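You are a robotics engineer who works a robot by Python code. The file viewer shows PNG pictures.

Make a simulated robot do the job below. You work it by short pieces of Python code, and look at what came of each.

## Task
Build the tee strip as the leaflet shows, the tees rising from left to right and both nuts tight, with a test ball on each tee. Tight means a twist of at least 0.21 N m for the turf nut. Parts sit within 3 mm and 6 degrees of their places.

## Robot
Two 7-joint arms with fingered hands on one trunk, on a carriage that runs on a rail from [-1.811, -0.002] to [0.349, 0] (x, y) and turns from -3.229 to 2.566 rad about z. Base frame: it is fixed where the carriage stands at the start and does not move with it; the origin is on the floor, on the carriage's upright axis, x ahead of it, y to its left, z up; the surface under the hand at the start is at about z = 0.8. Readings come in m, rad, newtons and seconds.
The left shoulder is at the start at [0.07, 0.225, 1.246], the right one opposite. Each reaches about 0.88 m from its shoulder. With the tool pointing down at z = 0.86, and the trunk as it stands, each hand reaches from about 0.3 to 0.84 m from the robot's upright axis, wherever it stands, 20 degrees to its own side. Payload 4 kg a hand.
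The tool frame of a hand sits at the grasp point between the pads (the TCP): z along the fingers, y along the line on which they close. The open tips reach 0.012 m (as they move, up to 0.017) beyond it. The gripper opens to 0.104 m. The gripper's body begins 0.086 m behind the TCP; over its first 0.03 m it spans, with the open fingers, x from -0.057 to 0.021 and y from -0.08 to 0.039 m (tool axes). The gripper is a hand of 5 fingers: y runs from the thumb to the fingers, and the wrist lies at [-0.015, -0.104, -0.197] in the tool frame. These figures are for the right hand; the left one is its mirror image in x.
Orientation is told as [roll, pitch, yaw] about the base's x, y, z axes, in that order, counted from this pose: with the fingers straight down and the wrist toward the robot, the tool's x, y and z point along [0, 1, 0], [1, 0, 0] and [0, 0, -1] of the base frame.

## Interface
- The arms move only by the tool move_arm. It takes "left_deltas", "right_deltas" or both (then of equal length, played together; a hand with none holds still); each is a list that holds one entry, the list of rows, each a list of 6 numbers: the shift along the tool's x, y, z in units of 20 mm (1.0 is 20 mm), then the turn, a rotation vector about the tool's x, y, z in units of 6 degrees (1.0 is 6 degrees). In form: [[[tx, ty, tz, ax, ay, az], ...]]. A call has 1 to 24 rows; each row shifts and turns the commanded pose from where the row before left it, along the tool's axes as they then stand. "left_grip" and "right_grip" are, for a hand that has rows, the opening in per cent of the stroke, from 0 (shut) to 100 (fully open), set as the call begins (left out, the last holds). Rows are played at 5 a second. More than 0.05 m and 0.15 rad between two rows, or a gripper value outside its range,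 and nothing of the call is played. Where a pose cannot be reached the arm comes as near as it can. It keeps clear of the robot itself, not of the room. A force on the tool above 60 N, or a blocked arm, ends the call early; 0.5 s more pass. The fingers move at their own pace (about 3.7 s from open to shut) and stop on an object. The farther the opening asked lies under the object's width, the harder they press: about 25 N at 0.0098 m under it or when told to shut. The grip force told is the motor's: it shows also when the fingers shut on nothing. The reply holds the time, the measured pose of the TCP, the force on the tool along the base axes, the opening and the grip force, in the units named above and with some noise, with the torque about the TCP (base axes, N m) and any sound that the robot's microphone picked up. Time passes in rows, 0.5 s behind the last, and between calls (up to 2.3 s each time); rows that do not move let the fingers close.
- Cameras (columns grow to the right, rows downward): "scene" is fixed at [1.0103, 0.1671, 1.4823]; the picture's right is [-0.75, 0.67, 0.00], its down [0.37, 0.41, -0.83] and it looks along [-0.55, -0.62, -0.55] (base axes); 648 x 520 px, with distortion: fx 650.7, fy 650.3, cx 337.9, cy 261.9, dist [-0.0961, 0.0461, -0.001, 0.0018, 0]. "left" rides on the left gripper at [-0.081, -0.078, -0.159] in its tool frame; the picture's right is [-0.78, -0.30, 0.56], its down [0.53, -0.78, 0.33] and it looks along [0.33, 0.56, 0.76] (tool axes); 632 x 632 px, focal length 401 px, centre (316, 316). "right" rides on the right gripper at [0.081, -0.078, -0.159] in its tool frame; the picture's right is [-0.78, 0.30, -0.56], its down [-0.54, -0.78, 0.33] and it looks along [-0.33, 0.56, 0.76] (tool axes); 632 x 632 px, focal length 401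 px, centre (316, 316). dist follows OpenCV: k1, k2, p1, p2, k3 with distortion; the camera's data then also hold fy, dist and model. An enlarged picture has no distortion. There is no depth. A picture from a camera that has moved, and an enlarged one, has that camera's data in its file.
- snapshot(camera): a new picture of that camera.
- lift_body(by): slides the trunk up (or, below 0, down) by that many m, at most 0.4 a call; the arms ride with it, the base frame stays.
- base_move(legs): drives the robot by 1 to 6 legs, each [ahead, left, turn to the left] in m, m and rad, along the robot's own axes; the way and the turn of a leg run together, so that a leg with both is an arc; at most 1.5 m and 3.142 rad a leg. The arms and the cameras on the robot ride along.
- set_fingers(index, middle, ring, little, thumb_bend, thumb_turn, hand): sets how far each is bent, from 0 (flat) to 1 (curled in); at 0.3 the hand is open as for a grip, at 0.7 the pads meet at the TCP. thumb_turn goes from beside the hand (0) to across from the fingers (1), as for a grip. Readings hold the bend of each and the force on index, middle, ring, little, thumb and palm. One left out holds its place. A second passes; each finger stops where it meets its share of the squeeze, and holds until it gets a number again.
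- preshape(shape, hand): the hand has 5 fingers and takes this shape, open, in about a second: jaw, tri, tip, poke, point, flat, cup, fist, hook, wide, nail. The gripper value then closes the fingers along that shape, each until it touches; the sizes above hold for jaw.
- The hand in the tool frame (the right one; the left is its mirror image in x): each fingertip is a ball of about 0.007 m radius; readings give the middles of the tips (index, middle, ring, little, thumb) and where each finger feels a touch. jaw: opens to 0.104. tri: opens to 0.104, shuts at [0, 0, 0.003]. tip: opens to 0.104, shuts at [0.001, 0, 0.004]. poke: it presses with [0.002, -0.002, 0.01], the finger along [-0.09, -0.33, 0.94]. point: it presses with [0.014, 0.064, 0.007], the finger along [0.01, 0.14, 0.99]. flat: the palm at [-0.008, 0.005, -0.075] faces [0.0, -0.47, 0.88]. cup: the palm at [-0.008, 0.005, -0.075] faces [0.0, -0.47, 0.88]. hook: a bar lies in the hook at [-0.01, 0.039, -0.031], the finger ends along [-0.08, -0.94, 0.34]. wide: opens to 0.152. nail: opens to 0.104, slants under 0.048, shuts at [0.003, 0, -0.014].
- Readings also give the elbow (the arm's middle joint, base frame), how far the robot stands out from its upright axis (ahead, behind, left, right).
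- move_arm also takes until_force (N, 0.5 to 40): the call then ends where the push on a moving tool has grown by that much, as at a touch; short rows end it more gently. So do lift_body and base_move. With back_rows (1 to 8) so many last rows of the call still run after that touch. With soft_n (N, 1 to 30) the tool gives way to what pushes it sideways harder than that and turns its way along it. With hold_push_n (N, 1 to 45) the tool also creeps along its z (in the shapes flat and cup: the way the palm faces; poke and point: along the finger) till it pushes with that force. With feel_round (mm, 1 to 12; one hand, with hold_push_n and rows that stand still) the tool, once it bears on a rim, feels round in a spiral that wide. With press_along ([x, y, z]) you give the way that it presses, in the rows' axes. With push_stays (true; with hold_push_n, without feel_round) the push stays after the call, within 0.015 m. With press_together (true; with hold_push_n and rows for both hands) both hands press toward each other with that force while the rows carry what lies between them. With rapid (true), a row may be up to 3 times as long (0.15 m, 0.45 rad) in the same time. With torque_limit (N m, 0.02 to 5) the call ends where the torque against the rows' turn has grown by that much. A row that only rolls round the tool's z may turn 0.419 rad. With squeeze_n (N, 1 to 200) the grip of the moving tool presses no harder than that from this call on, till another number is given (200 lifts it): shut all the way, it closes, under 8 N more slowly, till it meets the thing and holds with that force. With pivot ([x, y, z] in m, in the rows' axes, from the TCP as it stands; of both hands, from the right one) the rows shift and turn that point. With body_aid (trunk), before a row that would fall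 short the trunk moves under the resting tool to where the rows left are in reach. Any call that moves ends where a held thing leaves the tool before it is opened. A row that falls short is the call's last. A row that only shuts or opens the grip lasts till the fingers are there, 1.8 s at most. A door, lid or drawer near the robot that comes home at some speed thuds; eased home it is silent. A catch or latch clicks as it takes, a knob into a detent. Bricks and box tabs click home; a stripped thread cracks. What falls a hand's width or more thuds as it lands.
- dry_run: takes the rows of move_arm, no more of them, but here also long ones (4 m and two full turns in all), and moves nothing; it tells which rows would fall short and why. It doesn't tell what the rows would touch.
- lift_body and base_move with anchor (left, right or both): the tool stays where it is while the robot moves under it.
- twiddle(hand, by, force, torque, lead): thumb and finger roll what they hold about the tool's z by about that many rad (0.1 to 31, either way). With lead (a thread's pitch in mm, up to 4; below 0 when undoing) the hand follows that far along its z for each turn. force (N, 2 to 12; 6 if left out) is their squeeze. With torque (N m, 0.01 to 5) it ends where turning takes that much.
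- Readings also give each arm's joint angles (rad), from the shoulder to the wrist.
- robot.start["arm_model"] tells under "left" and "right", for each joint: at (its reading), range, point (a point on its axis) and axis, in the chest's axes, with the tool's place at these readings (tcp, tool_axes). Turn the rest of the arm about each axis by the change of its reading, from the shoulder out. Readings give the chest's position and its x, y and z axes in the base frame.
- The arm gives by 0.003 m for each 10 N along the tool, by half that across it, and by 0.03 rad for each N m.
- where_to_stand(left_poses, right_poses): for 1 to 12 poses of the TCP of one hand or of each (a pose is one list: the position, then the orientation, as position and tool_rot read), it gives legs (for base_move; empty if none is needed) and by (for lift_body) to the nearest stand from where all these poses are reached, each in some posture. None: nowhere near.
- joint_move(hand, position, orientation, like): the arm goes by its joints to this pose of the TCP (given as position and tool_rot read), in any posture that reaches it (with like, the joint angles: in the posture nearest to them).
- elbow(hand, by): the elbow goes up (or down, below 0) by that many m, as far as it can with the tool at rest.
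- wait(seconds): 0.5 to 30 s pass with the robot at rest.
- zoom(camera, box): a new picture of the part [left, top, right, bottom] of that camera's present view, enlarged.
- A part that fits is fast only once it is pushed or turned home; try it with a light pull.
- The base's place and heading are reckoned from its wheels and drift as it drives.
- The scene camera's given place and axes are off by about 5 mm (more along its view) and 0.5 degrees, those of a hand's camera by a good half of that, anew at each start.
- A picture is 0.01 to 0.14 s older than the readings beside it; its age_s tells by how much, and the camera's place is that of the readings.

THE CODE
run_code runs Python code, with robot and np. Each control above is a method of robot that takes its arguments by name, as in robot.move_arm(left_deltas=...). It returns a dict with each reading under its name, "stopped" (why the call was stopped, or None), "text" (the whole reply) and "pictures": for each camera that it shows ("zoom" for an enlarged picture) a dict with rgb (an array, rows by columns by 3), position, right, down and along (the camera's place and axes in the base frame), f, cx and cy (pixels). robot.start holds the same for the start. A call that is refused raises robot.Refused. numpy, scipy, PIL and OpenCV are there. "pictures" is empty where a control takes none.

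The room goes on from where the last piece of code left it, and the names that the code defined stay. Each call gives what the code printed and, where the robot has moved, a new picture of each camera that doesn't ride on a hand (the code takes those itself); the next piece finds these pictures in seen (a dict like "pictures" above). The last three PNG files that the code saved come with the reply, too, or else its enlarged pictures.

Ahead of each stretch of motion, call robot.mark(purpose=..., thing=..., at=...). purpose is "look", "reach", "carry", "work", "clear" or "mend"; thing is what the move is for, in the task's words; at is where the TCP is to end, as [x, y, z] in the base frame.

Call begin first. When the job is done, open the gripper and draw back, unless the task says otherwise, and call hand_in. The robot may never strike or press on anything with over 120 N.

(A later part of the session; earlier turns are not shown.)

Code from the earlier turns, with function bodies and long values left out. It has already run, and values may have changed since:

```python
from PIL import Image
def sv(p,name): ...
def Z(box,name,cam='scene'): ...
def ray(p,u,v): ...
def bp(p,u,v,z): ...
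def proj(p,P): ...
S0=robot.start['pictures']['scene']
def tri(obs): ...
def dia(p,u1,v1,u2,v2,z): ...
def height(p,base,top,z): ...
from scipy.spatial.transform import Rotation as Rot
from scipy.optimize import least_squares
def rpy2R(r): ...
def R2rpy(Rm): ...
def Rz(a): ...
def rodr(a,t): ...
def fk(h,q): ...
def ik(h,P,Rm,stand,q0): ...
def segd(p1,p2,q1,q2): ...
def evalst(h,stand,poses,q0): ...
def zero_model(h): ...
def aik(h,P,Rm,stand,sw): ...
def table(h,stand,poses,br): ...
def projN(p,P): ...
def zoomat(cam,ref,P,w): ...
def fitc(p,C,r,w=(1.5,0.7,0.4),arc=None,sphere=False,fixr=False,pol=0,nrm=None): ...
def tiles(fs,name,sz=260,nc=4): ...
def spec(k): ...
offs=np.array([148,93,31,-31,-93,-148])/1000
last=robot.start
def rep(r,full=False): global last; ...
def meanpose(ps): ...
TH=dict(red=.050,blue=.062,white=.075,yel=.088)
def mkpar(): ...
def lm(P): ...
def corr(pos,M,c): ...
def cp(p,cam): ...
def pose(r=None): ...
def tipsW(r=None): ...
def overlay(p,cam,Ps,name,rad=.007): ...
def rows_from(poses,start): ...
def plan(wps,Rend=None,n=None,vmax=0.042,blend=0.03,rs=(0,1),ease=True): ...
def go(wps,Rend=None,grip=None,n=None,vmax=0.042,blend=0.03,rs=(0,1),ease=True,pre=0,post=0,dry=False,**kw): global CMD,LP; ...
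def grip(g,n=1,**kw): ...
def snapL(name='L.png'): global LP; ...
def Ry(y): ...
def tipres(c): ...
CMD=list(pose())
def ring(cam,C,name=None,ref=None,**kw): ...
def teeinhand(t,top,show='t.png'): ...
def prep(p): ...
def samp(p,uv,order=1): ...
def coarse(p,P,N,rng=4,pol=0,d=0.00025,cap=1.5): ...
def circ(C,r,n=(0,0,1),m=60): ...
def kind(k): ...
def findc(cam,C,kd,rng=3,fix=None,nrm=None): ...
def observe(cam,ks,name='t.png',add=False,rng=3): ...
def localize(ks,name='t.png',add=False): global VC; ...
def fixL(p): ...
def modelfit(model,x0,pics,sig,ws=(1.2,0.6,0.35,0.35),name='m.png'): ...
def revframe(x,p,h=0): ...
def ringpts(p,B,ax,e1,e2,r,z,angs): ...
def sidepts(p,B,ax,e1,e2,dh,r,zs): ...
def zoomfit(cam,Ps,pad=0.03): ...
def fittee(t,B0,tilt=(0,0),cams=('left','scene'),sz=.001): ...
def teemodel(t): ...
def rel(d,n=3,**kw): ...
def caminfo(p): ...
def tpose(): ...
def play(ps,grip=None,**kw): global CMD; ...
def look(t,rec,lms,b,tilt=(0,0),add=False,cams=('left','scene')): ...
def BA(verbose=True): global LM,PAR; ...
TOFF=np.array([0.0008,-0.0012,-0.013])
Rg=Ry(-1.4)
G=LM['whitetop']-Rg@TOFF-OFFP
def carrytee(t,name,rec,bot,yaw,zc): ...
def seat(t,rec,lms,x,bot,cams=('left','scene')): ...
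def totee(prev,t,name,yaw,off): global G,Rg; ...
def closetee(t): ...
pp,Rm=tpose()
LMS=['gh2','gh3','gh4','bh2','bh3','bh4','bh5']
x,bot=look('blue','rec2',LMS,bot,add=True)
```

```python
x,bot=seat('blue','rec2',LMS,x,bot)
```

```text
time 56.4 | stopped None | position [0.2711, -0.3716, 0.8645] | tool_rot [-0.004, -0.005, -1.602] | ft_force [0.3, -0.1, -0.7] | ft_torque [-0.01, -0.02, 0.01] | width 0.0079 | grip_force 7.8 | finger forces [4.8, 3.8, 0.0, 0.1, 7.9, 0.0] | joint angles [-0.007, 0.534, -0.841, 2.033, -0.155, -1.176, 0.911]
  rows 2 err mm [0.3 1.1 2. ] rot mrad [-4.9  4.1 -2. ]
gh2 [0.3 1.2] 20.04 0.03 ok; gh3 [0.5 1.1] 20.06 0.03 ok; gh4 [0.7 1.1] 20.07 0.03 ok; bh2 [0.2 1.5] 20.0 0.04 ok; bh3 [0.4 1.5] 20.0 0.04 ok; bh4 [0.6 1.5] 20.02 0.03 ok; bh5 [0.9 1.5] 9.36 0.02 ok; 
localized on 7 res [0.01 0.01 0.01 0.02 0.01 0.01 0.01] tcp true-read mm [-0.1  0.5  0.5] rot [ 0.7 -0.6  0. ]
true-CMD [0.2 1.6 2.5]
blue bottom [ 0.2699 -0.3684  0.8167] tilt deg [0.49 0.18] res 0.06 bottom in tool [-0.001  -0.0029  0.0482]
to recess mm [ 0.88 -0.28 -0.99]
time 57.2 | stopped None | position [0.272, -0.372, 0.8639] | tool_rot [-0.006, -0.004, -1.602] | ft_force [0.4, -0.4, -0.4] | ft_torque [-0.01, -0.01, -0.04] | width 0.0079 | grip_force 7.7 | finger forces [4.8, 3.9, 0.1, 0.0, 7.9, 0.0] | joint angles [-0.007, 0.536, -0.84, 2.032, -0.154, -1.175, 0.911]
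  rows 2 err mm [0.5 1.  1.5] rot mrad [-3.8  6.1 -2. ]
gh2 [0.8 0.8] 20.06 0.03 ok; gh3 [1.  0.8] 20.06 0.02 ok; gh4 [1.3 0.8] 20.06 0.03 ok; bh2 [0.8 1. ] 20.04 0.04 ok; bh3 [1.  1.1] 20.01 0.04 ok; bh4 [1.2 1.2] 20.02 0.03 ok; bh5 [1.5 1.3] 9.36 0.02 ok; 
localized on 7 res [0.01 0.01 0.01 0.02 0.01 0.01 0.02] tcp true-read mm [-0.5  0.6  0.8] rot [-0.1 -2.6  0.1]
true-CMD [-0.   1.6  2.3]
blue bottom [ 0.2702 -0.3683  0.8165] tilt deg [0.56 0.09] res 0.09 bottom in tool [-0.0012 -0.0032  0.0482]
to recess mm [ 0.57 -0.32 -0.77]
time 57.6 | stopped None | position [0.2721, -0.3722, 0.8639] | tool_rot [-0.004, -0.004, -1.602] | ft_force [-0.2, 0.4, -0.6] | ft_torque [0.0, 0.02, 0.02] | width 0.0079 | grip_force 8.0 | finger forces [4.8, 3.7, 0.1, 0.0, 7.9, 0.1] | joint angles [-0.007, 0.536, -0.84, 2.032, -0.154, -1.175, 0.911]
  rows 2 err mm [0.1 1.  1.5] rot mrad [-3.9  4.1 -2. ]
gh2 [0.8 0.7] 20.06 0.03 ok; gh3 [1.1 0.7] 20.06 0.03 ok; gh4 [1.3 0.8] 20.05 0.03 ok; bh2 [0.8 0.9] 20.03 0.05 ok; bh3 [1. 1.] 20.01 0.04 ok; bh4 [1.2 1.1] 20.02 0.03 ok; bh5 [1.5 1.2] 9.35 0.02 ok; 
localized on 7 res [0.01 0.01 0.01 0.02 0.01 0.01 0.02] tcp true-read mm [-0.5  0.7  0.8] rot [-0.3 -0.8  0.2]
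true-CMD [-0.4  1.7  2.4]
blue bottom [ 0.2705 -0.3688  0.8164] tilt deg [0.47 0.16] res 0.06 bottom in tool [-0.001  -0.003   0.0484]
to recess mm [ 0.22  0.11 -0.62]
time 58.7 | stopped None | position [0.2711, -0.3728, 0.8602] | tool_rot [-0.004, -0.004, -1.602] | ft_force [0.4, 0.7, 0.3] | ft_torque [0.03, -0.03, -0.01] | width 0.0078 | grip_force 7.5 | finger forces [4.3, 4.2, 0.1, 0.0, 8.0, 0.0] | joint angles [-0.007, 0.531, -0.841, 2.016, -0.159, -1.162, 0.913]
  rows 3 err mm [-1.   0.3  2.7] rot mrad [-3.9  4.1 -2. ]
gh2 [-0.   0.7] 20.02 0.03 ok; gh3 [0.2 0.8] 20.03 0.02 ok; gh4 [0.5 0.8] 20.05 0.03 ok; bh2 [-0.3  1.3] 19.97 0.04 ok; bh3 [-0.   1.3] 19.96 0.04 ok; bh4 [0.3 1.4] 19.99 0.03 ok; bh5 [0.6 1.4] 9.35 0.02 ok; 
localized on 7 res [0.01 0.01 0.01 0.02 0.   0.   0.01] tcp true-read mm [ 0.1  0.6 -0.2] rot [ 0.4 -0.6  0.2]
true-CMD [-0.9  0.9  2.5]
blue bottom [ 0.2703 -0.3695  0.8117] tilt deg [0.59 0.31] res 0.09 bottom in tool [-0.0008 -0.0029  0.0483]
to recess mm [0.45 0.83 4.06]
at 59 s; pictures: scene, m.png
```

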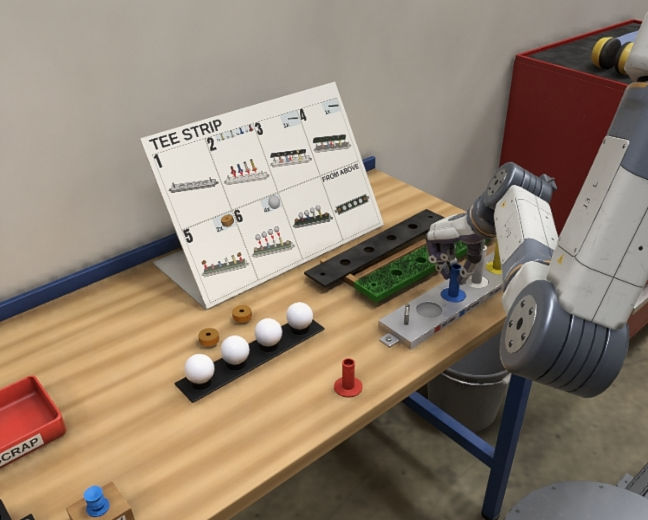

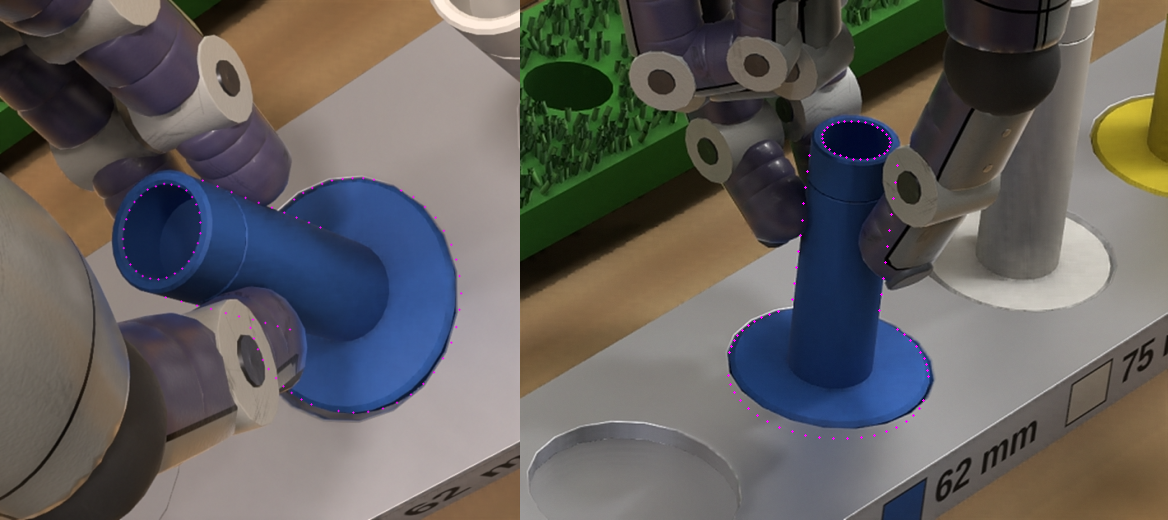

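```python
totee('blue tee','red','red tee',-1.35,[-0.0004,-0.0004,0.0])
localize(['redtop','nut1','nut2','ball2','ball3','ball4','bh0'],add=True); pp,Rm=tpose(); print('true-CMD',(pp-CMD[0])*1000, Rm.T@(LM['redtop']-pp))
```

```text
time 60.2 | stopped None | position [0.271, -0.3728, 0.8603] | tool_rot [-0.006, -0.004, -1.602] | ft_force [-0.8, 0.2, 0.3] | ft_torque [-0.03, -0.01, 0.01] | width 0.0374 | grip_force 0.1 | finger forces [0.1, 0.0, 0.1, 0.0, 0.1, 0.0] | joint angles [-0.007, 0.531, -0.841, 2.016, -0.159, -1.162, 0.913]
  tips [[-0.0094, 0.0267, 0.0038], [0.0079, 0.0257, 0.0039], [0.025, -0.0058, -0.0559], [0.035, -0.0071, -0.0616], [0.0, -0.0265, 0.0033]]
time 63.6 | stopped None | position [0.5422, -0.3354, 0.8357] | tool_rot [-0.005, -0.002, -1.351] | ft_force [-0.3, 0.3, 0.1] | ft_torque [0.01, -0.01, 0.0] | width 0.0375 | grip_force 0.1 | finger forces [0.0, 0.0, 0.0, 0.1, 0.1, 0.0] | joint angles [-0.377, 1.051, -0.412, 1.909, 0.058, -0.675, 1.161]
  rows 15 err mm [-0.4  1.5 -0.8] rot mrad [-3.   4.4 -1. ]
redtop [0.9 0.5] 13.89 0.03 ok; nut1 [0.5 0.5] 8.48 0.01 ok; nut2 [0.6 0.7] 8.48 0.01 ok; ball2 [0.8 0.3] 42.75 0.03 ok; ball3 [0.8 0.4] 42.8 0.02 ok; ball4 [0.8 0.6] 42.78 0.02 ok; 
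localized on 6 res [0.03 0.02 0.01 0.04 0.01 0.02] tcp true-read mm [-0.2 -1.3  1.1] rot [-1.5 -2.3  0.7]
true-CMD [-0.5808  0.1181  0.3384] [ 0.0008 -0.0006 -0.0127]
at 64 s; pictures: scene, L.png, t.png
```

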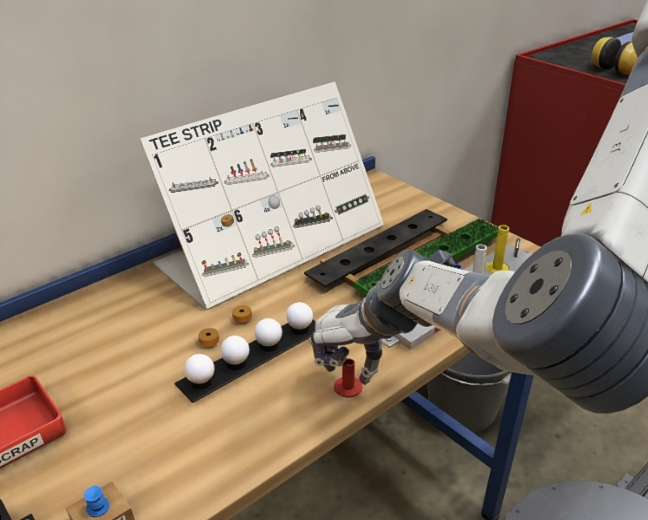

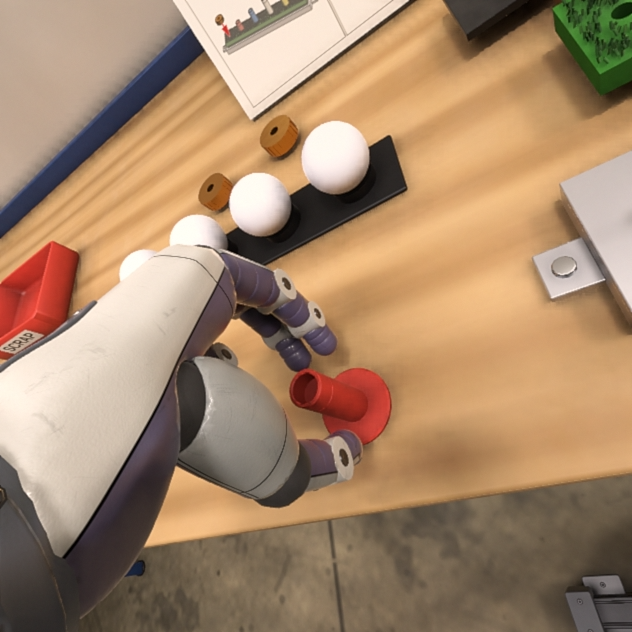

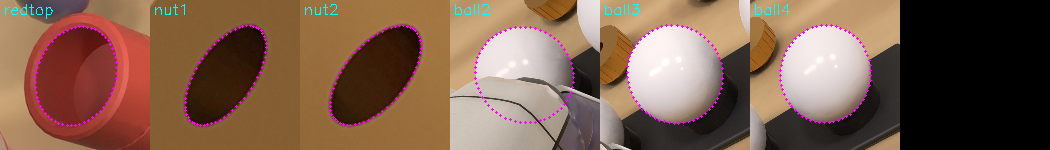

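```python
bot=closetee('red')
snapL(None); localize(['nut1','nut2','ball3','ball4'],name=None); pp,Rm=tpose(); x=fittee('red',pp+Rm@bot); bot=Rm.T@(x[:3]-pp)+[0,-0.001,0]
assert np.linalg.norm(x[3:])<0.06
r=carrytee('red','red tee','rec1',bot-[0,0,0.001],-1.55,0.882)
LMS=['gh1','gh2','gh3','bh1','bh2','bh3','bh4']
x,bot=look('red','rec1',LMS,bot,add=True); sv(LP,'L.png')
```

```text
time 66.4 | stopped None | position [0.543, -0.3375, 0.8364] | tool_rot [-0.005, -0.002, -1.351] | ft_force [-0.2, -0.1, 0.6] | ft_torque [0.0, -0.01, -0.01] | width 0.0102 | grip_force 8.4 | finger forces [3.9, 3.4, 0.0, 0.0, 7.2, 0.1] | joint angles [-0.377, 1.052, -0.412, 1.909, 0.059, -0.675, 1.162]
  rows 7 err mm [ 0.3 -0.2 -0.1] rot mrad [-3.   4.4 -1. ]
nut1 [-1.   2.1] 8.47 0.01 ok; nut2 [-0.9  2.1] 8.48 0.01 ok; ball3 [-0.9  1.9] 42.73 0.02 ok; ball4 [-0.8  1.9] 42.77 0.02 ok; 
localized on 4 res [0.02 0.02 0.02 0.04] tcp true-read mm [-0.2  0.9  0.8] rot [-1.5 -3.   0.9]
red bottom [ 0.5437 -0.3356  0.8   ] tilt deg [-0.69 -1.14] res 0.09 bottom in tool [ 0.0012 -0.0009  0.0372]
time 69.6 | stopped None | position [0.3307, -0.3734, 0.8568] | tool_rot [-0.003, -0.005, -1.549] | ft_force [-0.2, 0.4, 0.5] | ft_torque [-0.01, 0.0, -0.02] | width 0.01 | grip_force 8.2 | finger forces [4.5, 3.5, 0.1, 0.1, 7.3, 0.0] | joint angles [-0.061, 0.653, -0.747, 2.03, -0.096, -1.082, 0.942]
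  rows 14 err mm [-1.5 -2.1  2.7] rot mrad [-5.1  2.9  1. ]
gh1 [-0.7  1.3] 20.04 0.03 ok; gh2 [-0.4  1.3] 20.06 0.03 ok; gh3 [-0.2  1.4] 20.08 0.03 ok; bh1 [-1.   1.6] 19.98 0.05 ok; bh2 [-0.7  1.7] 20.01 0.03 ok; bh3 [-0.5  1.7] 20.02 0.04 ok; bh4 [-0.3  1.8] 20.04 0.04 ok; 
localized on 7 res [0.02 0.01 0.   0.03 0.01 0.   0.01] tcp true-read mm [ 0.   0.8 -0.8] rot [ 0.5 -2.1  0.6]
true-CMD [-1.5 -1.2  1.9]
red bottom [ 0.3326 -0.3714  0.819 ] tilt deg [-1.76 -1.43] res 0.08 bottom in tool [ 0.0019 -0.0012  0.037 ]
to recess mm [ 0.16  2.83 -3.23]
at 70 s; pictures: scene, m.png, L.png
```

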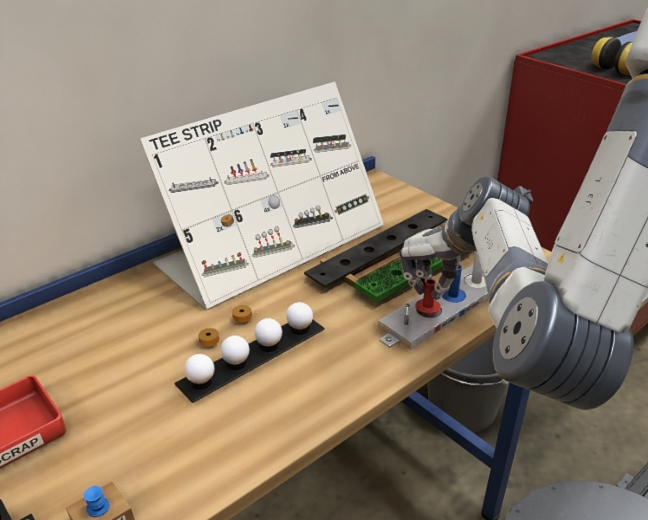

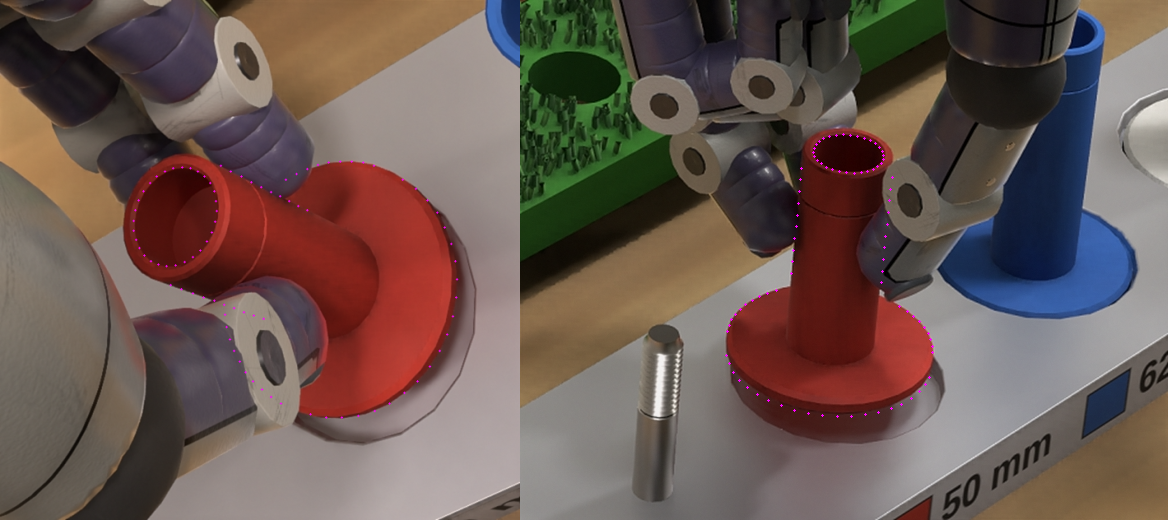

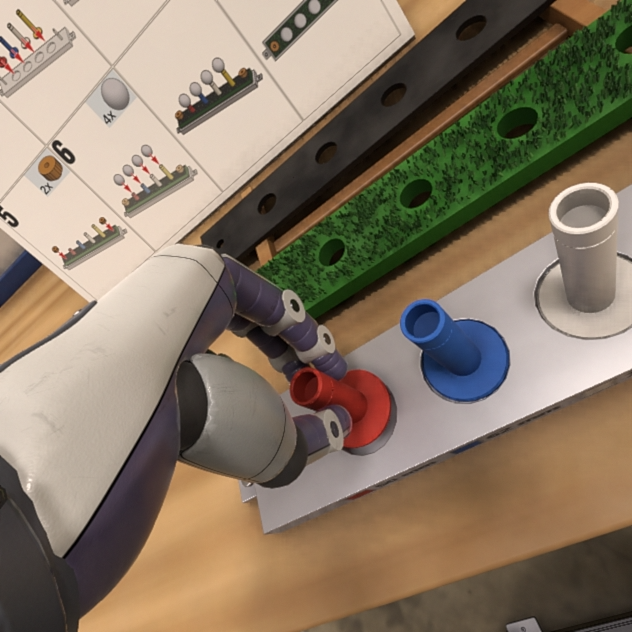

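```python
def level(ax): 
    ax=np.array(ax,float);ax/=np.linalg.norm(ax); v=np.cross(ax,[0,0,1]); return Rot.from_rotvec(v).as_matrix()
Dr=level([x[3],x[4],1]); e=LM['rec1']-x[:3]; c,Q=CMD[0].copy(),CMD[1].copy()
tgt=c+np.r_[e[:2]*0.8,e[2]+0.0012]+Q@bot-Dr@Q@bot
go([tgt],Dr@Q,n=3)
x,bot=look('red','rec1',LMS,bot)
x,bot=seat('red','rec1',LMS,x,bot)
```

```text
time 70.7 | stopped None | position [0.3333, -0.368, 0.8536] | tool_rot [-0.034, -0.024, -1.547] | ft_force [-0.8, 1.2, -0.3] | ft_torque [0.03, 0.0, 0.03] | width 0.0101 | grip_force 7.4 | finger forces [4.4, 3.3, 0.1, 0.0, 7.0, 0.1] | joint angles [-0.096, 0.674, -0.733, 2.033, -0.108, -1.021, 0.97]
  rows 3 err mm [-0.1  0.2  1.5] rot mrad [0.2 2.8 2.6]
gh1 [0.1 1.1] 20.06 0.03 ok; gh2 [0.2 0.9] 20.08 0.03 ok; gh3 [0.3 0.7] 20.11 0.03 ok; bh1 [0.  1.6] 19.97 0.03 ok; bh2 [0.3 1.4] 20.02 0.04 ok; bh3 [0.4 1.2] 20.02 0.04 ok; bh4 [0.5 0.9] 20.06 0.04 ok; 
localized on 7 res [0.02 0.   0.02 0.02 0.02 0.01 0.01] tcp true-read mm [-0.6  0.3  0.2] rot [ 0.5 -2.7 -0.6]
true-CMD [-0.8  0.5  1.6]
red bottom [ 0.3331 -0.367   0.8166] tilt deg [ 0.02 -0.24] res 0.07 bottom in tool [ 0.0016 -0.0016  0.0371]
to recess mm [-0.32 -1.65 -0.82]
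time 71.5 | stopped None | position [0.333, -0.3695, 0.854] | tool_rot [-0.033, -0.024, -1.547] | ft_force [-0.6, 0.0, -0.7] | ft_torque [0.01, -0.05, 0.01] | width 0.0101 | grip_force 8.3 | finger forces [4.4, 3.3, 0.0, 0.1, 7.0, 0.0] | joint angles [-0.093, 0.672, -0.733, 2.032, -0.105, -1.023, 0.969]
  rows 2 err mm [-0.2 -0.   1.9] rot mrad [0.2 1.8 2.6]
gh1 [ 0.1 -0.8] 20.21 0.02 ok; gh2 [-0.2 -0.8] 20.21 0.03 ok; gh3 [-0.5 -0.8] 20.22 0.03 ok; bh1 [ 0.3 -1. ] 20.14 0.03 ok; bh2 [ 0. -1.] 20.18 0.03 ok; bh3 [-0.2 -1.1] 20.15 0.04 ok; bh4 [-0.4 -1.1] 20.16 0.03 ok; 
localized on 7 res [0.02 0.01 0.03 0.   0.02 0.01 0.02] tcp true-read mm [-0.1  0.5 -0.2] rot [ 0.6 -2.4 -0.6]
true-CMD [-0.3  0.4  1.7]
red bottom [ 0.3335 -0.3684  0.8164] tilt deg [-0.06 -0.26] res 0.05 bottom in tool [ 0.0017 -0.0015  0.0373]
to recess mm [-0.7  -0.21 -0.69]
time 72.1 | stopped None | position [0.3331, -0.3703, 0.8532] | tool_rot [-0.033, -0.024, -1.547] | ft_force [0.4, 0.2, -0.1] | ft_torque [0.03, 0.01, 0.01] | width 0.0101 | grip_force 7.9 | finger forces [4.4, 3.2, 0.0, 0.0, 7.1, 0.0] | joint angles [-0.089, 0.67, -0.733, 2.03, -0.105, -1.023, 0.967]
  rows 2 err mm [ 0.5 -0.7  1.1] rot mrad [0.2 1.8 2.6]
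gh1 [-0.3  0.7] 20.09 0.03 ok; gh2 [-0.2  0.8] 20.1 0.03 ok; gh3 [-0.1  0.8] 20.11 0.03 ok; bh1 [-0.4  0.7] 20.06 0.04 ok; bh2 [-0.3  0.8] 20.08 0.04 ok; bh3 [-0.2  0.9] 20.07 0.03 ok; bh4 [-0.1  1. ] 20.08 0.03 ok; 
localized on 7 res [0.01 0.01 0.01 0.02 0.01 0.   0.01] tcp true-read mm [-0.8  0.5  0.5] rot [ 0.1 -2.  -0.5]
true-CMD [-0.3 -0.2  1.6]
red bottom [ 0.3323 -0.3689  0.8162] tilt deg [ 0.6  -0.43] res 0.14 bottom in tool [ 0.0012 -0.0018  0.0375]
to recess mm [ 0.48  0.31 -0.46]
time 72.6 | stopped None | position [0.3331, -0.3703, 0.8532] | tool_rot [-0.033, -0.024, -1.547] | ft_force [0.5, -0.4, -0.3] | ft_torque [-0.01, 0.01, 0.02] | width 0.0101 | grip_force 8.3 | finger forces [4.5, 3.2, 0.1, 0.1, 7.0, 0.1] | joint angles [-0.089, 0.67, -0.733, 2.03, -0.105, -1.023, 0.967]
  rows 2 err mm [ 0.1 -0.9  1.1] rot mrad [0.2 1.8 2.6]
gh1 [-0.3  0.7] 20.1 0.03 ok; gh2 [-0.2  0.7] 20.11 0.03 ok; gh3 [-0.2  0.8] 20.12 0.03 ok; bh1 [-0.4  0.7] 20.07 0.04 ok; bh2 [-0.3  0.8] 20.09 0.04 ok; bh3 [-0.3  0.8] 20.07 0.03 ok; bh4 [-0.2  0.9] 20.09 0.03 ok; 
localized on 7 res [0.01 0.01 0.01 0.02 0.01 0.01 0.01] tcp true-read mm [-0.9  0.4  0.5] rot [ 0.4 -2.1 -0.6]
true-CMD [-0.8 -0.5  1.5]
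red bottom [ 0.3327 -0.3692  0.8164] tilt deg [-0.04 -0.26] res 0.07 bottom in tool [ 0.0017 -0.0015  0.0372]
to recess mm [ 0.02  0.57 -0.62]
time 73.7 | stopped None | position [0.3317, -0.3683, 0.8479] | tool_rot [-0.033, -0.024, -1.547] | ft_force [0.4, 1.0, -0.4] | ft_torque [-0.01, -0.01, 0.0] | width 0.0101 | grip_force 8.1 | finger forces [4.3, 3.8, 0.1, 0.1, 7.1, 0.0] | joint angles [-0.096, 0.667, -0.735, 2.018, -0.113, -1.011, 0.97]
  rows 3 err mm [-1.3  0.8  0.7] rot mrad [0.2 1.8 2.6]
gh1 [-1.2  0.3] 20.09 0.03 ok; gh2 [-1.1  0.3] 20.09 0.03 ok; gh3 [-0.9  0.4] 20.09 0.03 ok; bh1 [-1.2  0.4] 20.05 0.04 ok; bh2 [-1.1  0.5] 20.07 0.03 ok; bh3 [-1.   0.5] 20.06 0.03 ok; bh4 [-0.8  0.6] 20.06 0.03 ok; 
localized on 7 res [0.01 0.02 0.02 0.02 0.01 0.01 0.02] tcp true-read mm [ 0.8 -0.   1. ] rot [ 0.5 -2.8 -0.3]
true-CMD [-0.6  0.7  1.6]
red bottom [ 0.3336 -0.3692  0.8117] tilt deg [-0.43  1.7 ] res 0.09 bottom in tool [ 0.0022 -0.      0.0371]
to recess mm [-0.81  0.55  4.04]
at 74 s; pictures: scene, m.png
```

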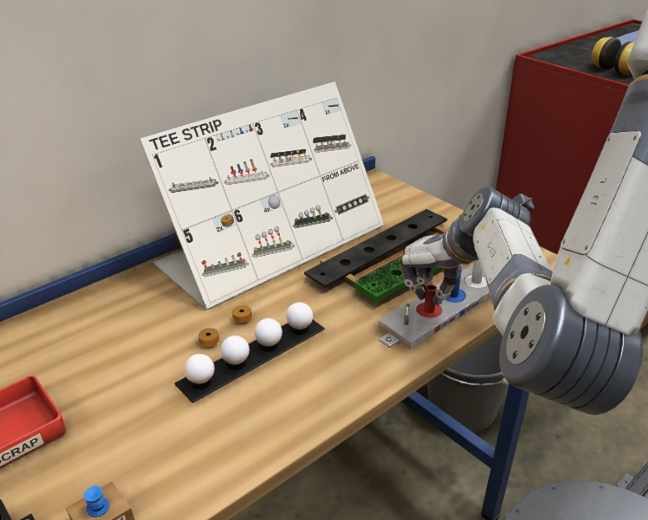

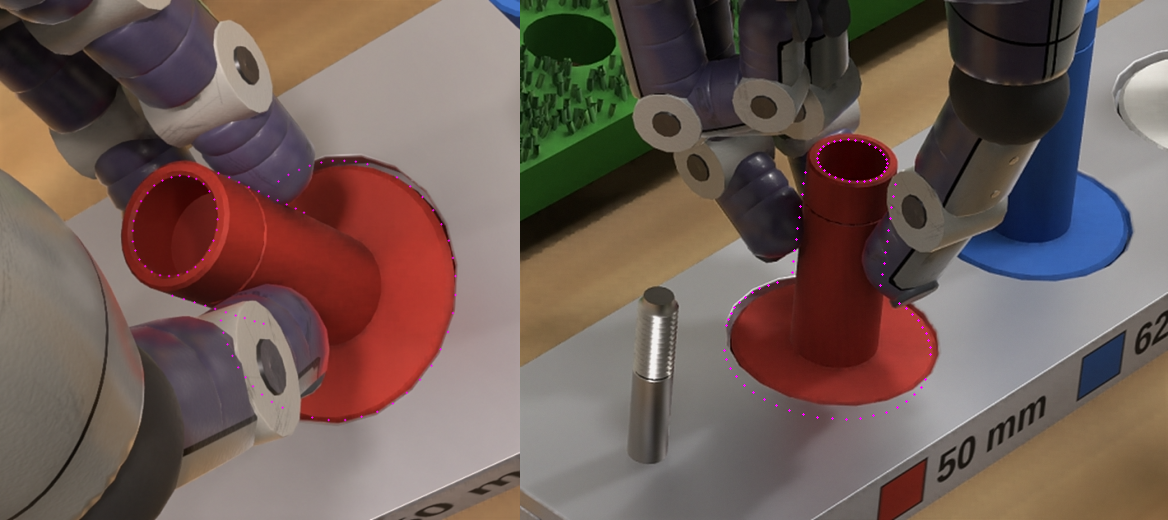

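```python
BA(False); print({k:(PAR[k]*1000).round(1) for k in ('zt','base','b','g','left')})
Bk=PAR['b']; Rg=Ry(-np.pi/2+Bk[2]); SC=np.array([0.005,0,0.0032])   # strip centre in the tool frame
G=np.array([Bk[0],Bk[1],Bk[3]-0.002])-Rg@SC; print(G)
robot.mark(purpose='clear',thing='red tee',at=(CMD[0]+[0,0,0.045]).tolist())
grip(36)
robot.mark(purpose='reach',thing='black strip',at=G.tolist())
go([np.r_[CMD[0][:2],0.905],np.r_[G[0]+0.01,G[1]+0.03,0.895],G+[0,0,0.05]],Rg,blend=0.03)
rep(robot.preshape(shape='jaw',hand='left')); print(last['left_fingertips'])
snapL(); localize(['bh2','bh3','bh4','bh5','gh2','gh3','gh4'],add=True); print('true-CMD',(tpose()[0]-CMD[0])*1000)
sv(zoomat('scene',S0,G,160),'a.png')
```

```text
{'zt': array([799.3]), 'base': array([ 239.9, -368.5,    0.6,  815.5]), 'b': array([ 252.2, -563.9,   31.3,  818.8]), 'g': array([ 214.9, -466.5,  -16.9,  826.8]), 'left': array([-0.4,  0. ,  0.3,  1.8,  1.6, -0.6])}
[ 0.2472 -0.5641  0.82  ]
time 75.1 | stopped None | position [0.3319, -0.3683, 0.8479] | tool_rot [-0.033, -0.024, -1.547] | ft_force [0.1, 0.3, 0.3] | ft_torque [-0.01, 0.0, -0.01] | width 0.037 | grip_force 0.1 | finger forces [0.0, 0.0, 0.0, 0.0, 0.1, 0.0] | joint angles [-0.096, 0.667, -0.733, 2.018, -0.113, -1.011, 0.97]
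  tips [[-0.0087, 0.0254, 0.0042], [0.0097, 0.0251, 0.0044], [0.0252, -0.0067, -0.0567], [0.0363, -0.0084, -0.0618], [0.0012, -0.027, 0.0032]]
time 78.2 | stopped None | position [0.2448, -0.5652, 0.8731] | tool_rot [-0.004, -0.003, -1.54] | ft_force [-0.4, -0.1, 0.0] | ft_torque [0.0, -0.02, -0.01] | width 0.037 | grip_force 0.0 | finger forces [0.1, 0.0, 0.1, 0.0, 0.0, 0.1] | joint angles [0.438, 0.248, -0.806, 1.475, 0.042, -1.127, 0.782]
  rows 13 err mm [-2.4 -1.1  3.1] rot mrad [-3.1  3.9 -0.6]
time 79.1 | stopped None | position [0.245, -0.5647, 0.8727] | tool_rot [-0.004, -0.003, -1.54] | ft_force [-0.8, 0.6, -0.3] | ft_torque [0.04, 0.02, -0.02] | width 0.0979 | grip_force 0.1 | finger forces [0.0, 0.0, 0.0, 0.1, 0.0, 0.1] | joint angles [0.436, 0.248, -0.806, 1.477, 0.042, -1.127, 0.784]
[[-0.0062, 0.0561, 0.0042], [0.0113, 0.0583, 0.0035], [0.0268, 0.0509, 0.0022], [0.0434, 0.047, -0.0143], [0.0, -0.0588, 0.0017]]
bh2 [-1.1 -0.3] 20.18 0.04 ok; bh3 [-1.1 -0.4] 20.21 0.03 ok; bh4 [-1.2 -0.5] 20.22 0.03 ok; bh5 [-1.2 -0.6] 9.49 0.02 ok; gh2 [-1.3 -0.3] 20.19 0.03 ok; gh3 [-1.3 -0.3] 20.2 0.03 ok; 
localized on 6 res [0.01 0.   0.02 0.01 0.01 0.02] tcp true-read mm [ 0.6  1.9 -0.4] rot [1.8 0.4 0.6]
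true-CMD [-1.6205  1.272   2.2871]
at 79 s; pictures: scene, L.png, t.png, a.png
```

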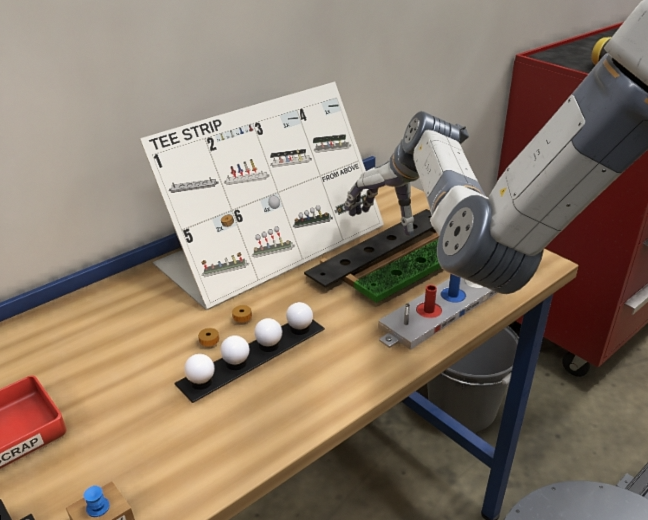

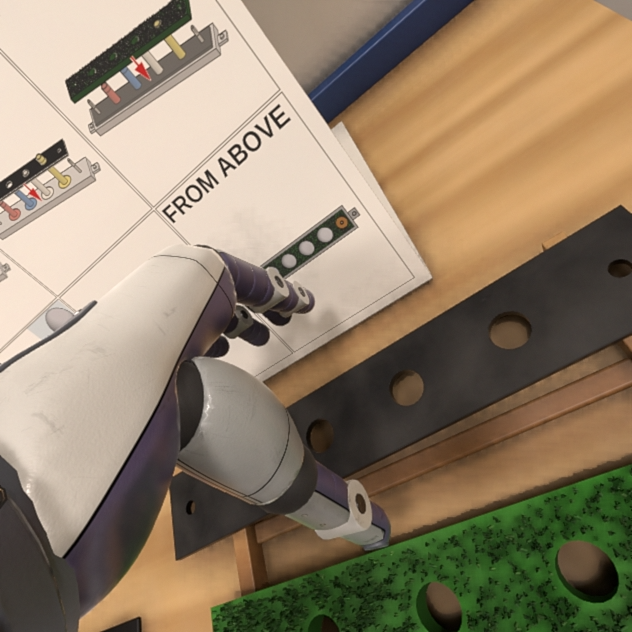

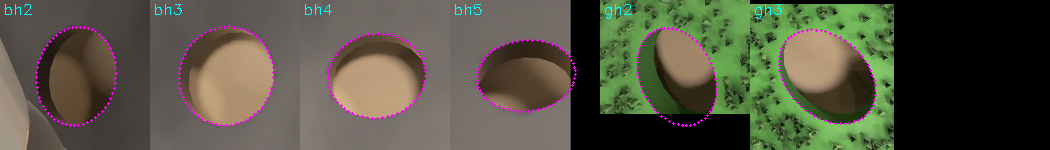

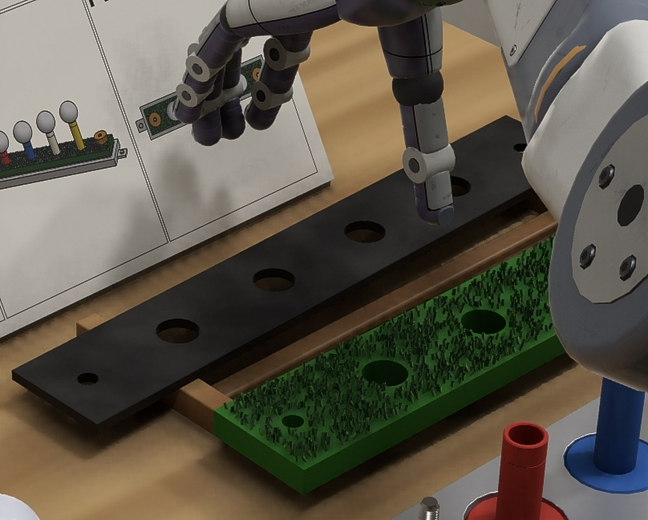

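```python
C=np.array([0.2,-0.53,0.81])
pa=zoomfit('left',[C],0.04); pb=zoomfit('scene',[C],0.04)
ims=[]
for p in (pa,pb):
    im=(255*(p['rgb']/255.)**0.7).astype(np.uint8); ims.append(im[:520])
Image.fromarray(np.hstack(ims)).save('a.png'); print(last['left_elbow'])
```

```text
[0.4482, -0.1978, 1.0694]
at 79 s; pictures: a.png
```

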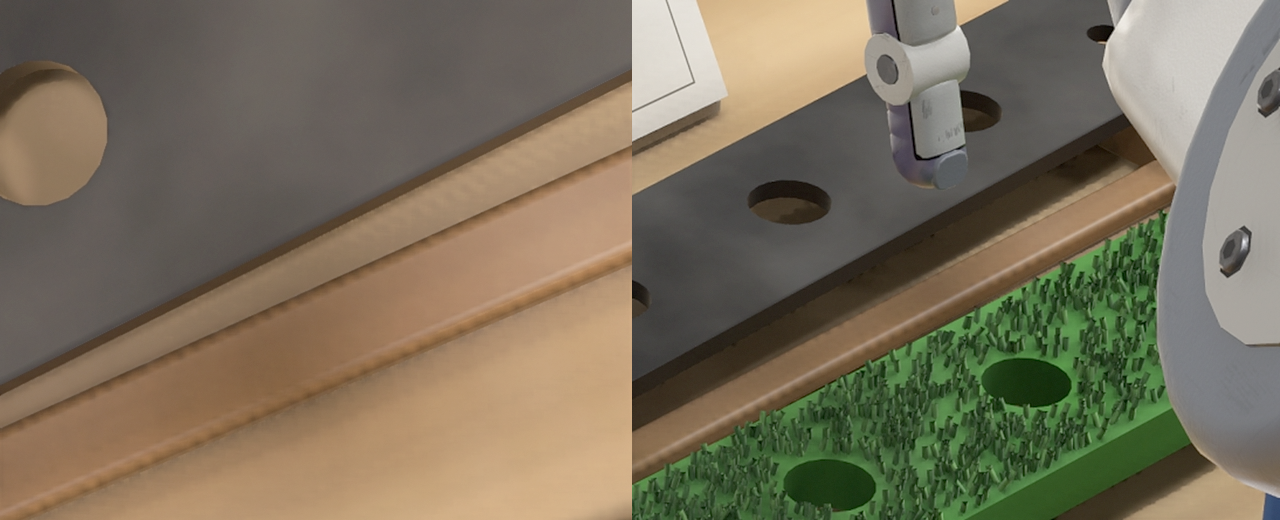

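```python
for z in (0.80,0.803,0.806,0.809,0.812):
    print(z,'far L',bp(pa,300,295,z)[:2],bp(pa,600,162,z)[:2],'far S',bp(pb,1000-632,245,z)[:2],'| near-bottom L',bp(pa,300,398,z)[:2],'S',bp(pb,1000-632,290,z)[:2])
```

```text
0.8 far L [ 0.2023 -0.5351] [ 0.1617 -0.535 ] far S [ 0.1747 -0.5378] | near-bottom L [ 0.2084 -0.5235] S [ 0.1896 -0.5241]
0.803 far L [ 0.2018 -0.5345] [ 0.1618 -0.5344] far S [ 0.1784 -0.5347] | near-bottom L [ 0.2078 -0.523 ] S [ 0.1933 -0.521 ]
0.806 far L [ 0.2013 -0.5339] [ 0.1618 -0.5337] far S [ 0.1821 -0.5316] | near-bottom L [ 0.2072 -0.5225] S [ 0.1969 -0.518 ]
0.809 far L [ 0.2008 -0.5332] [ 0.1618 -0.5331] far S [ 0.1857 -0.5285] | near-bottom L [ 0.2067 -0.5221] S [ 0.2005 -0.5149]
0.812 far L [ 0.2003 -0.5326] [ 0.1618 -0.5325] far S [ 0.1894 -0.5254] | near-bottom L [ 0.2061 -0.5216] S [ 0.2041 -0.5119]
at 79 s; pictures: none, as the robot has not moved
```

```python
off=tpose()[0]-CMD[0]; Dr=tpose()[1]@CMD[1].T
go([G-off*0.8],Dr.T@Rg,grip=68,n=6)
snapL(); LMB=['bh2','bh3','bh4','gh2','gh3','gh1','bh0']; localize(LMB,add=True); pp,Rm=tpose(); print('true-CMD',(pp-CMD[0])*1000)
def stripC(b,th): return np.array([b[0],b[1],b[3]-th/2])
print('strip in tool',Rm.T@(stripC(Bk,.004)-pp),'rot err mrad',Rot.from_matrix(Rm@Rg.T).as_rotvec()*1000, last['left_fingertips'])
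T=np.array(last['left_fingertips'])@Rm.T+pp
overlay(zoomat('scene',S0,G,90),'scene',T,'a.png')
```

```text
time 81.1 | stopped None | position [0.246, -0.5651, 0.8209] | tool_rot [-0.004, -0.003, -1.54] | ft_force [-0.2, 0.2, -0.4] | ft_torque [0.0, -0.04, 0.01] | width 0.0713 | grip_force 0.0 | finger forces [0.0, 0.1, 0.1, 0.1, 0.1, 0.0] | joint angles [0.419, 0.209, -0.815, 1.312, -0.003, -0.977, 0.803]
  rows 6 err mm [-2.5  0.   2.7] rot mrad [-4.4  8.2 -0.5]
bh2 [-2.4  3.8] 19.83 0.15 NO; bh3 [-0.2 -0.4] 20.24 0.03 ok; bh4 [-0.3 -0.5] 20.25 0.03 ok; gh3 [-0.4 -0.2] 20.19 0.03 ok; bh0 [ 3.1 -3.2] 9.32 0.12 NO; 
localized on 3 res [0.01 0.01 0.01] tcp true-read mm [0.2 0.2 0.8] rot [0.3 1.  0.1]
true-CMD [-2.2288  0.2257  3.523 ]
strip in tool [ 0.006  -0.0008  0.0049] rot err mrad [-2.8586  4.9062 -0.4127] [[-0.0069, 0.0427, 0.0041], [0.0121, 0.043, 0.0041], [0.0273, 0.0435, 0.0003], [0.0417, 0.0455, -0.0129], [-0.0001, -0.0437, 0.0029]]
at 81 s; pictures: scene, L.png, t.png, a.png
```

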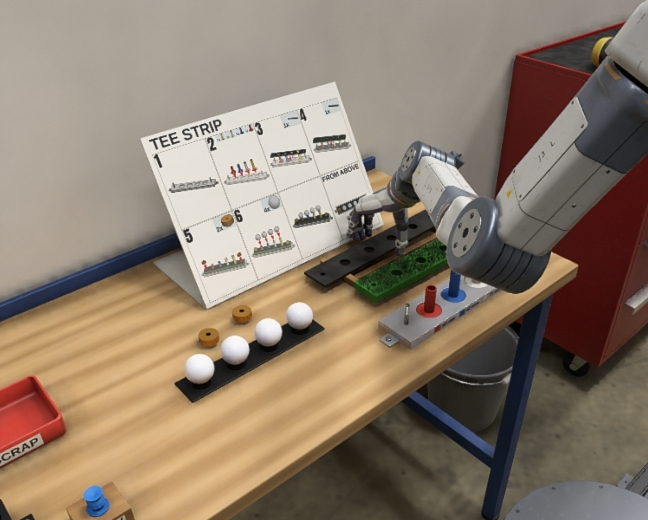

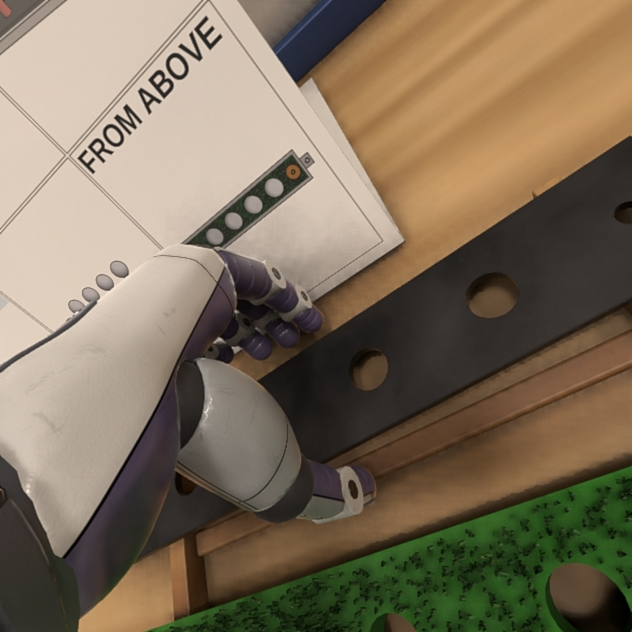

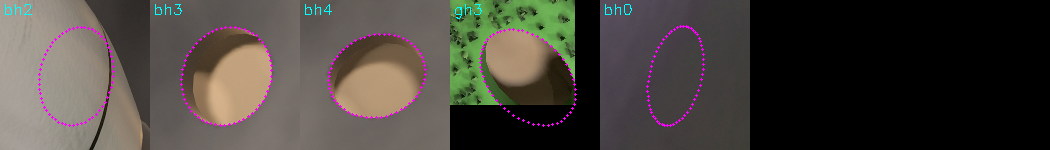

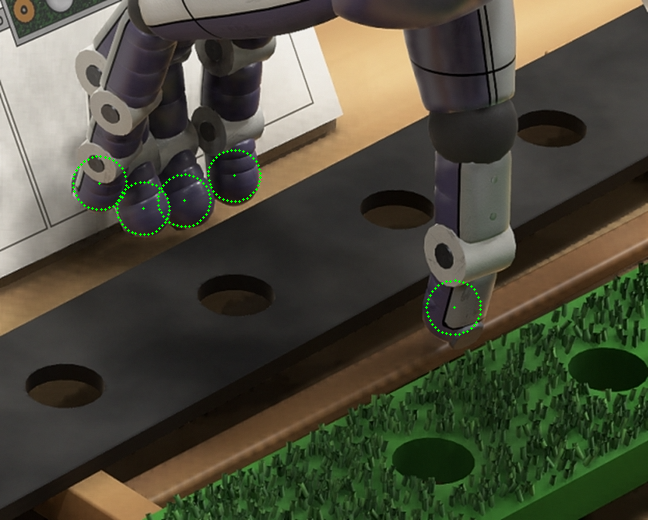

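```python
c=CMD[0]+Rm@np.array([0.001,-0.0006,0.0023])
play([(c,None)]*6,grip=45,squeeze_n=18); print(last['left_fingertips'])
def stripfit(pre,x0,th,name='t.png',rng=3,skipL=(0,1,2),loc=True):
    """x = centre of top face, rotation vector. holes from both cameras"""
    def holes(x): return x[:3]+np.outer(offs,Rot.from_rotvec(x[3:]).as_matrix()[:,0])
    obs=[];A={}; nr=Rot.from_rotvec(x0[3:]).as_matrix()[:,2]
    for cam in ('left','scene'):
        for i,C in enumerate(holes(x0)):
            if cam=='left' and i in skipL: continue
            f=findc(cam,C,'hs' if i in(0,5) else 'hl',rng,fix=fixL if cam=='left' else None,nrm=nr)
            if f is None: continue
            A[cam[0]+str(i)+('' if f['ok'] else ' NO')]=f
            if f['ok']: obs.append((i,cam,*ray(f['p'],*f['uv'])))
    def g(x):
        Hs=holes(x);return np.concatenate([((Hs[i]-o)-d*((Hs[i]-o)@d))/0.0001 for i,_,o,d in obs]+[(x-x0)/np.array([.01,.01,.01,.001,.1,.1])])
    so=least_squares(g,x0,x_scale=1e-3,loss='soft_l1',f_scale=2);x=so.x
    if name: tiles(A,name,150,8)
    print('strip',x[:3],'rot mrad',(x[3:]*1000).round(1),[c[0]+str(i) for i,c,_,_ in obs],(np.linalg.norm(so.fun[:-6].reshape(-1,3),axis=1)*.1).round(2))
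    return x,holes(x)
snapL(); localize(['gh3','gh2'],name=None); pp,Rm=tpose()
xs,Hs=stripfit('b',np.r_[Bk[0],Bk[1],Bk[3],0,0,Bk[2]],.004); print('top centre in tool',Rm.T@(xs[:3]-pp))
T=np.array(last['left_fingertips'])@Rm.T+pp
overlay(zoomat('scene',S0,G,90),'scene',T,'a.png')
```

```text
time 82.8 | stopped None | position [0.2475, -0.5653, 0.8177] | tool_rot [0.0, 0.003, -1.541] | ft_force [0.8, -0.9, 0.3] | ft_torque [0.05, 0.02, 0.0] | width 0.0504 | grip_force 8.9 | finger forces [4.7, 2.8, 1.9, 0.0, 10.0, 0.0] | joint angles [0.421, 0.208, -0.817, 1.299, -0.003, -0.974, 0.799]
  rows 6 err mm [-1.9 -0.8  1.8] rot mrad [ 1.7  4.4 -1.5]
[[-0.0056, 0.0332, 0.0035], [0.0103, 0.0341, 0.0037], [0.0274, 0.0327, -0.0005], [0.0414, 0.0296, -0.0123], [0.0, -0.0332, 0.0035]]
gh3 [-0.2  1.3] 20.1 0.02 ok; 
localized on 1 res [0.01] tcp true-read mm [ 0.5  0.7 -0.2] rot [-0.3 -2.1  0.8]
strip [ 0.2526 -0.5636  0.8189] rot mrad [-0.   0.2 45.6] ['l3', 'l4', 's0', 's1', 's2', 's3', 's4'] [0.28 0.19 0.05 0.   0.08 0.16 0.17]
top centre in tool [ 0.0047 -0.0009 -0.0013]
at 83 s; pictures: scene, L.png, t.png, a.png
```

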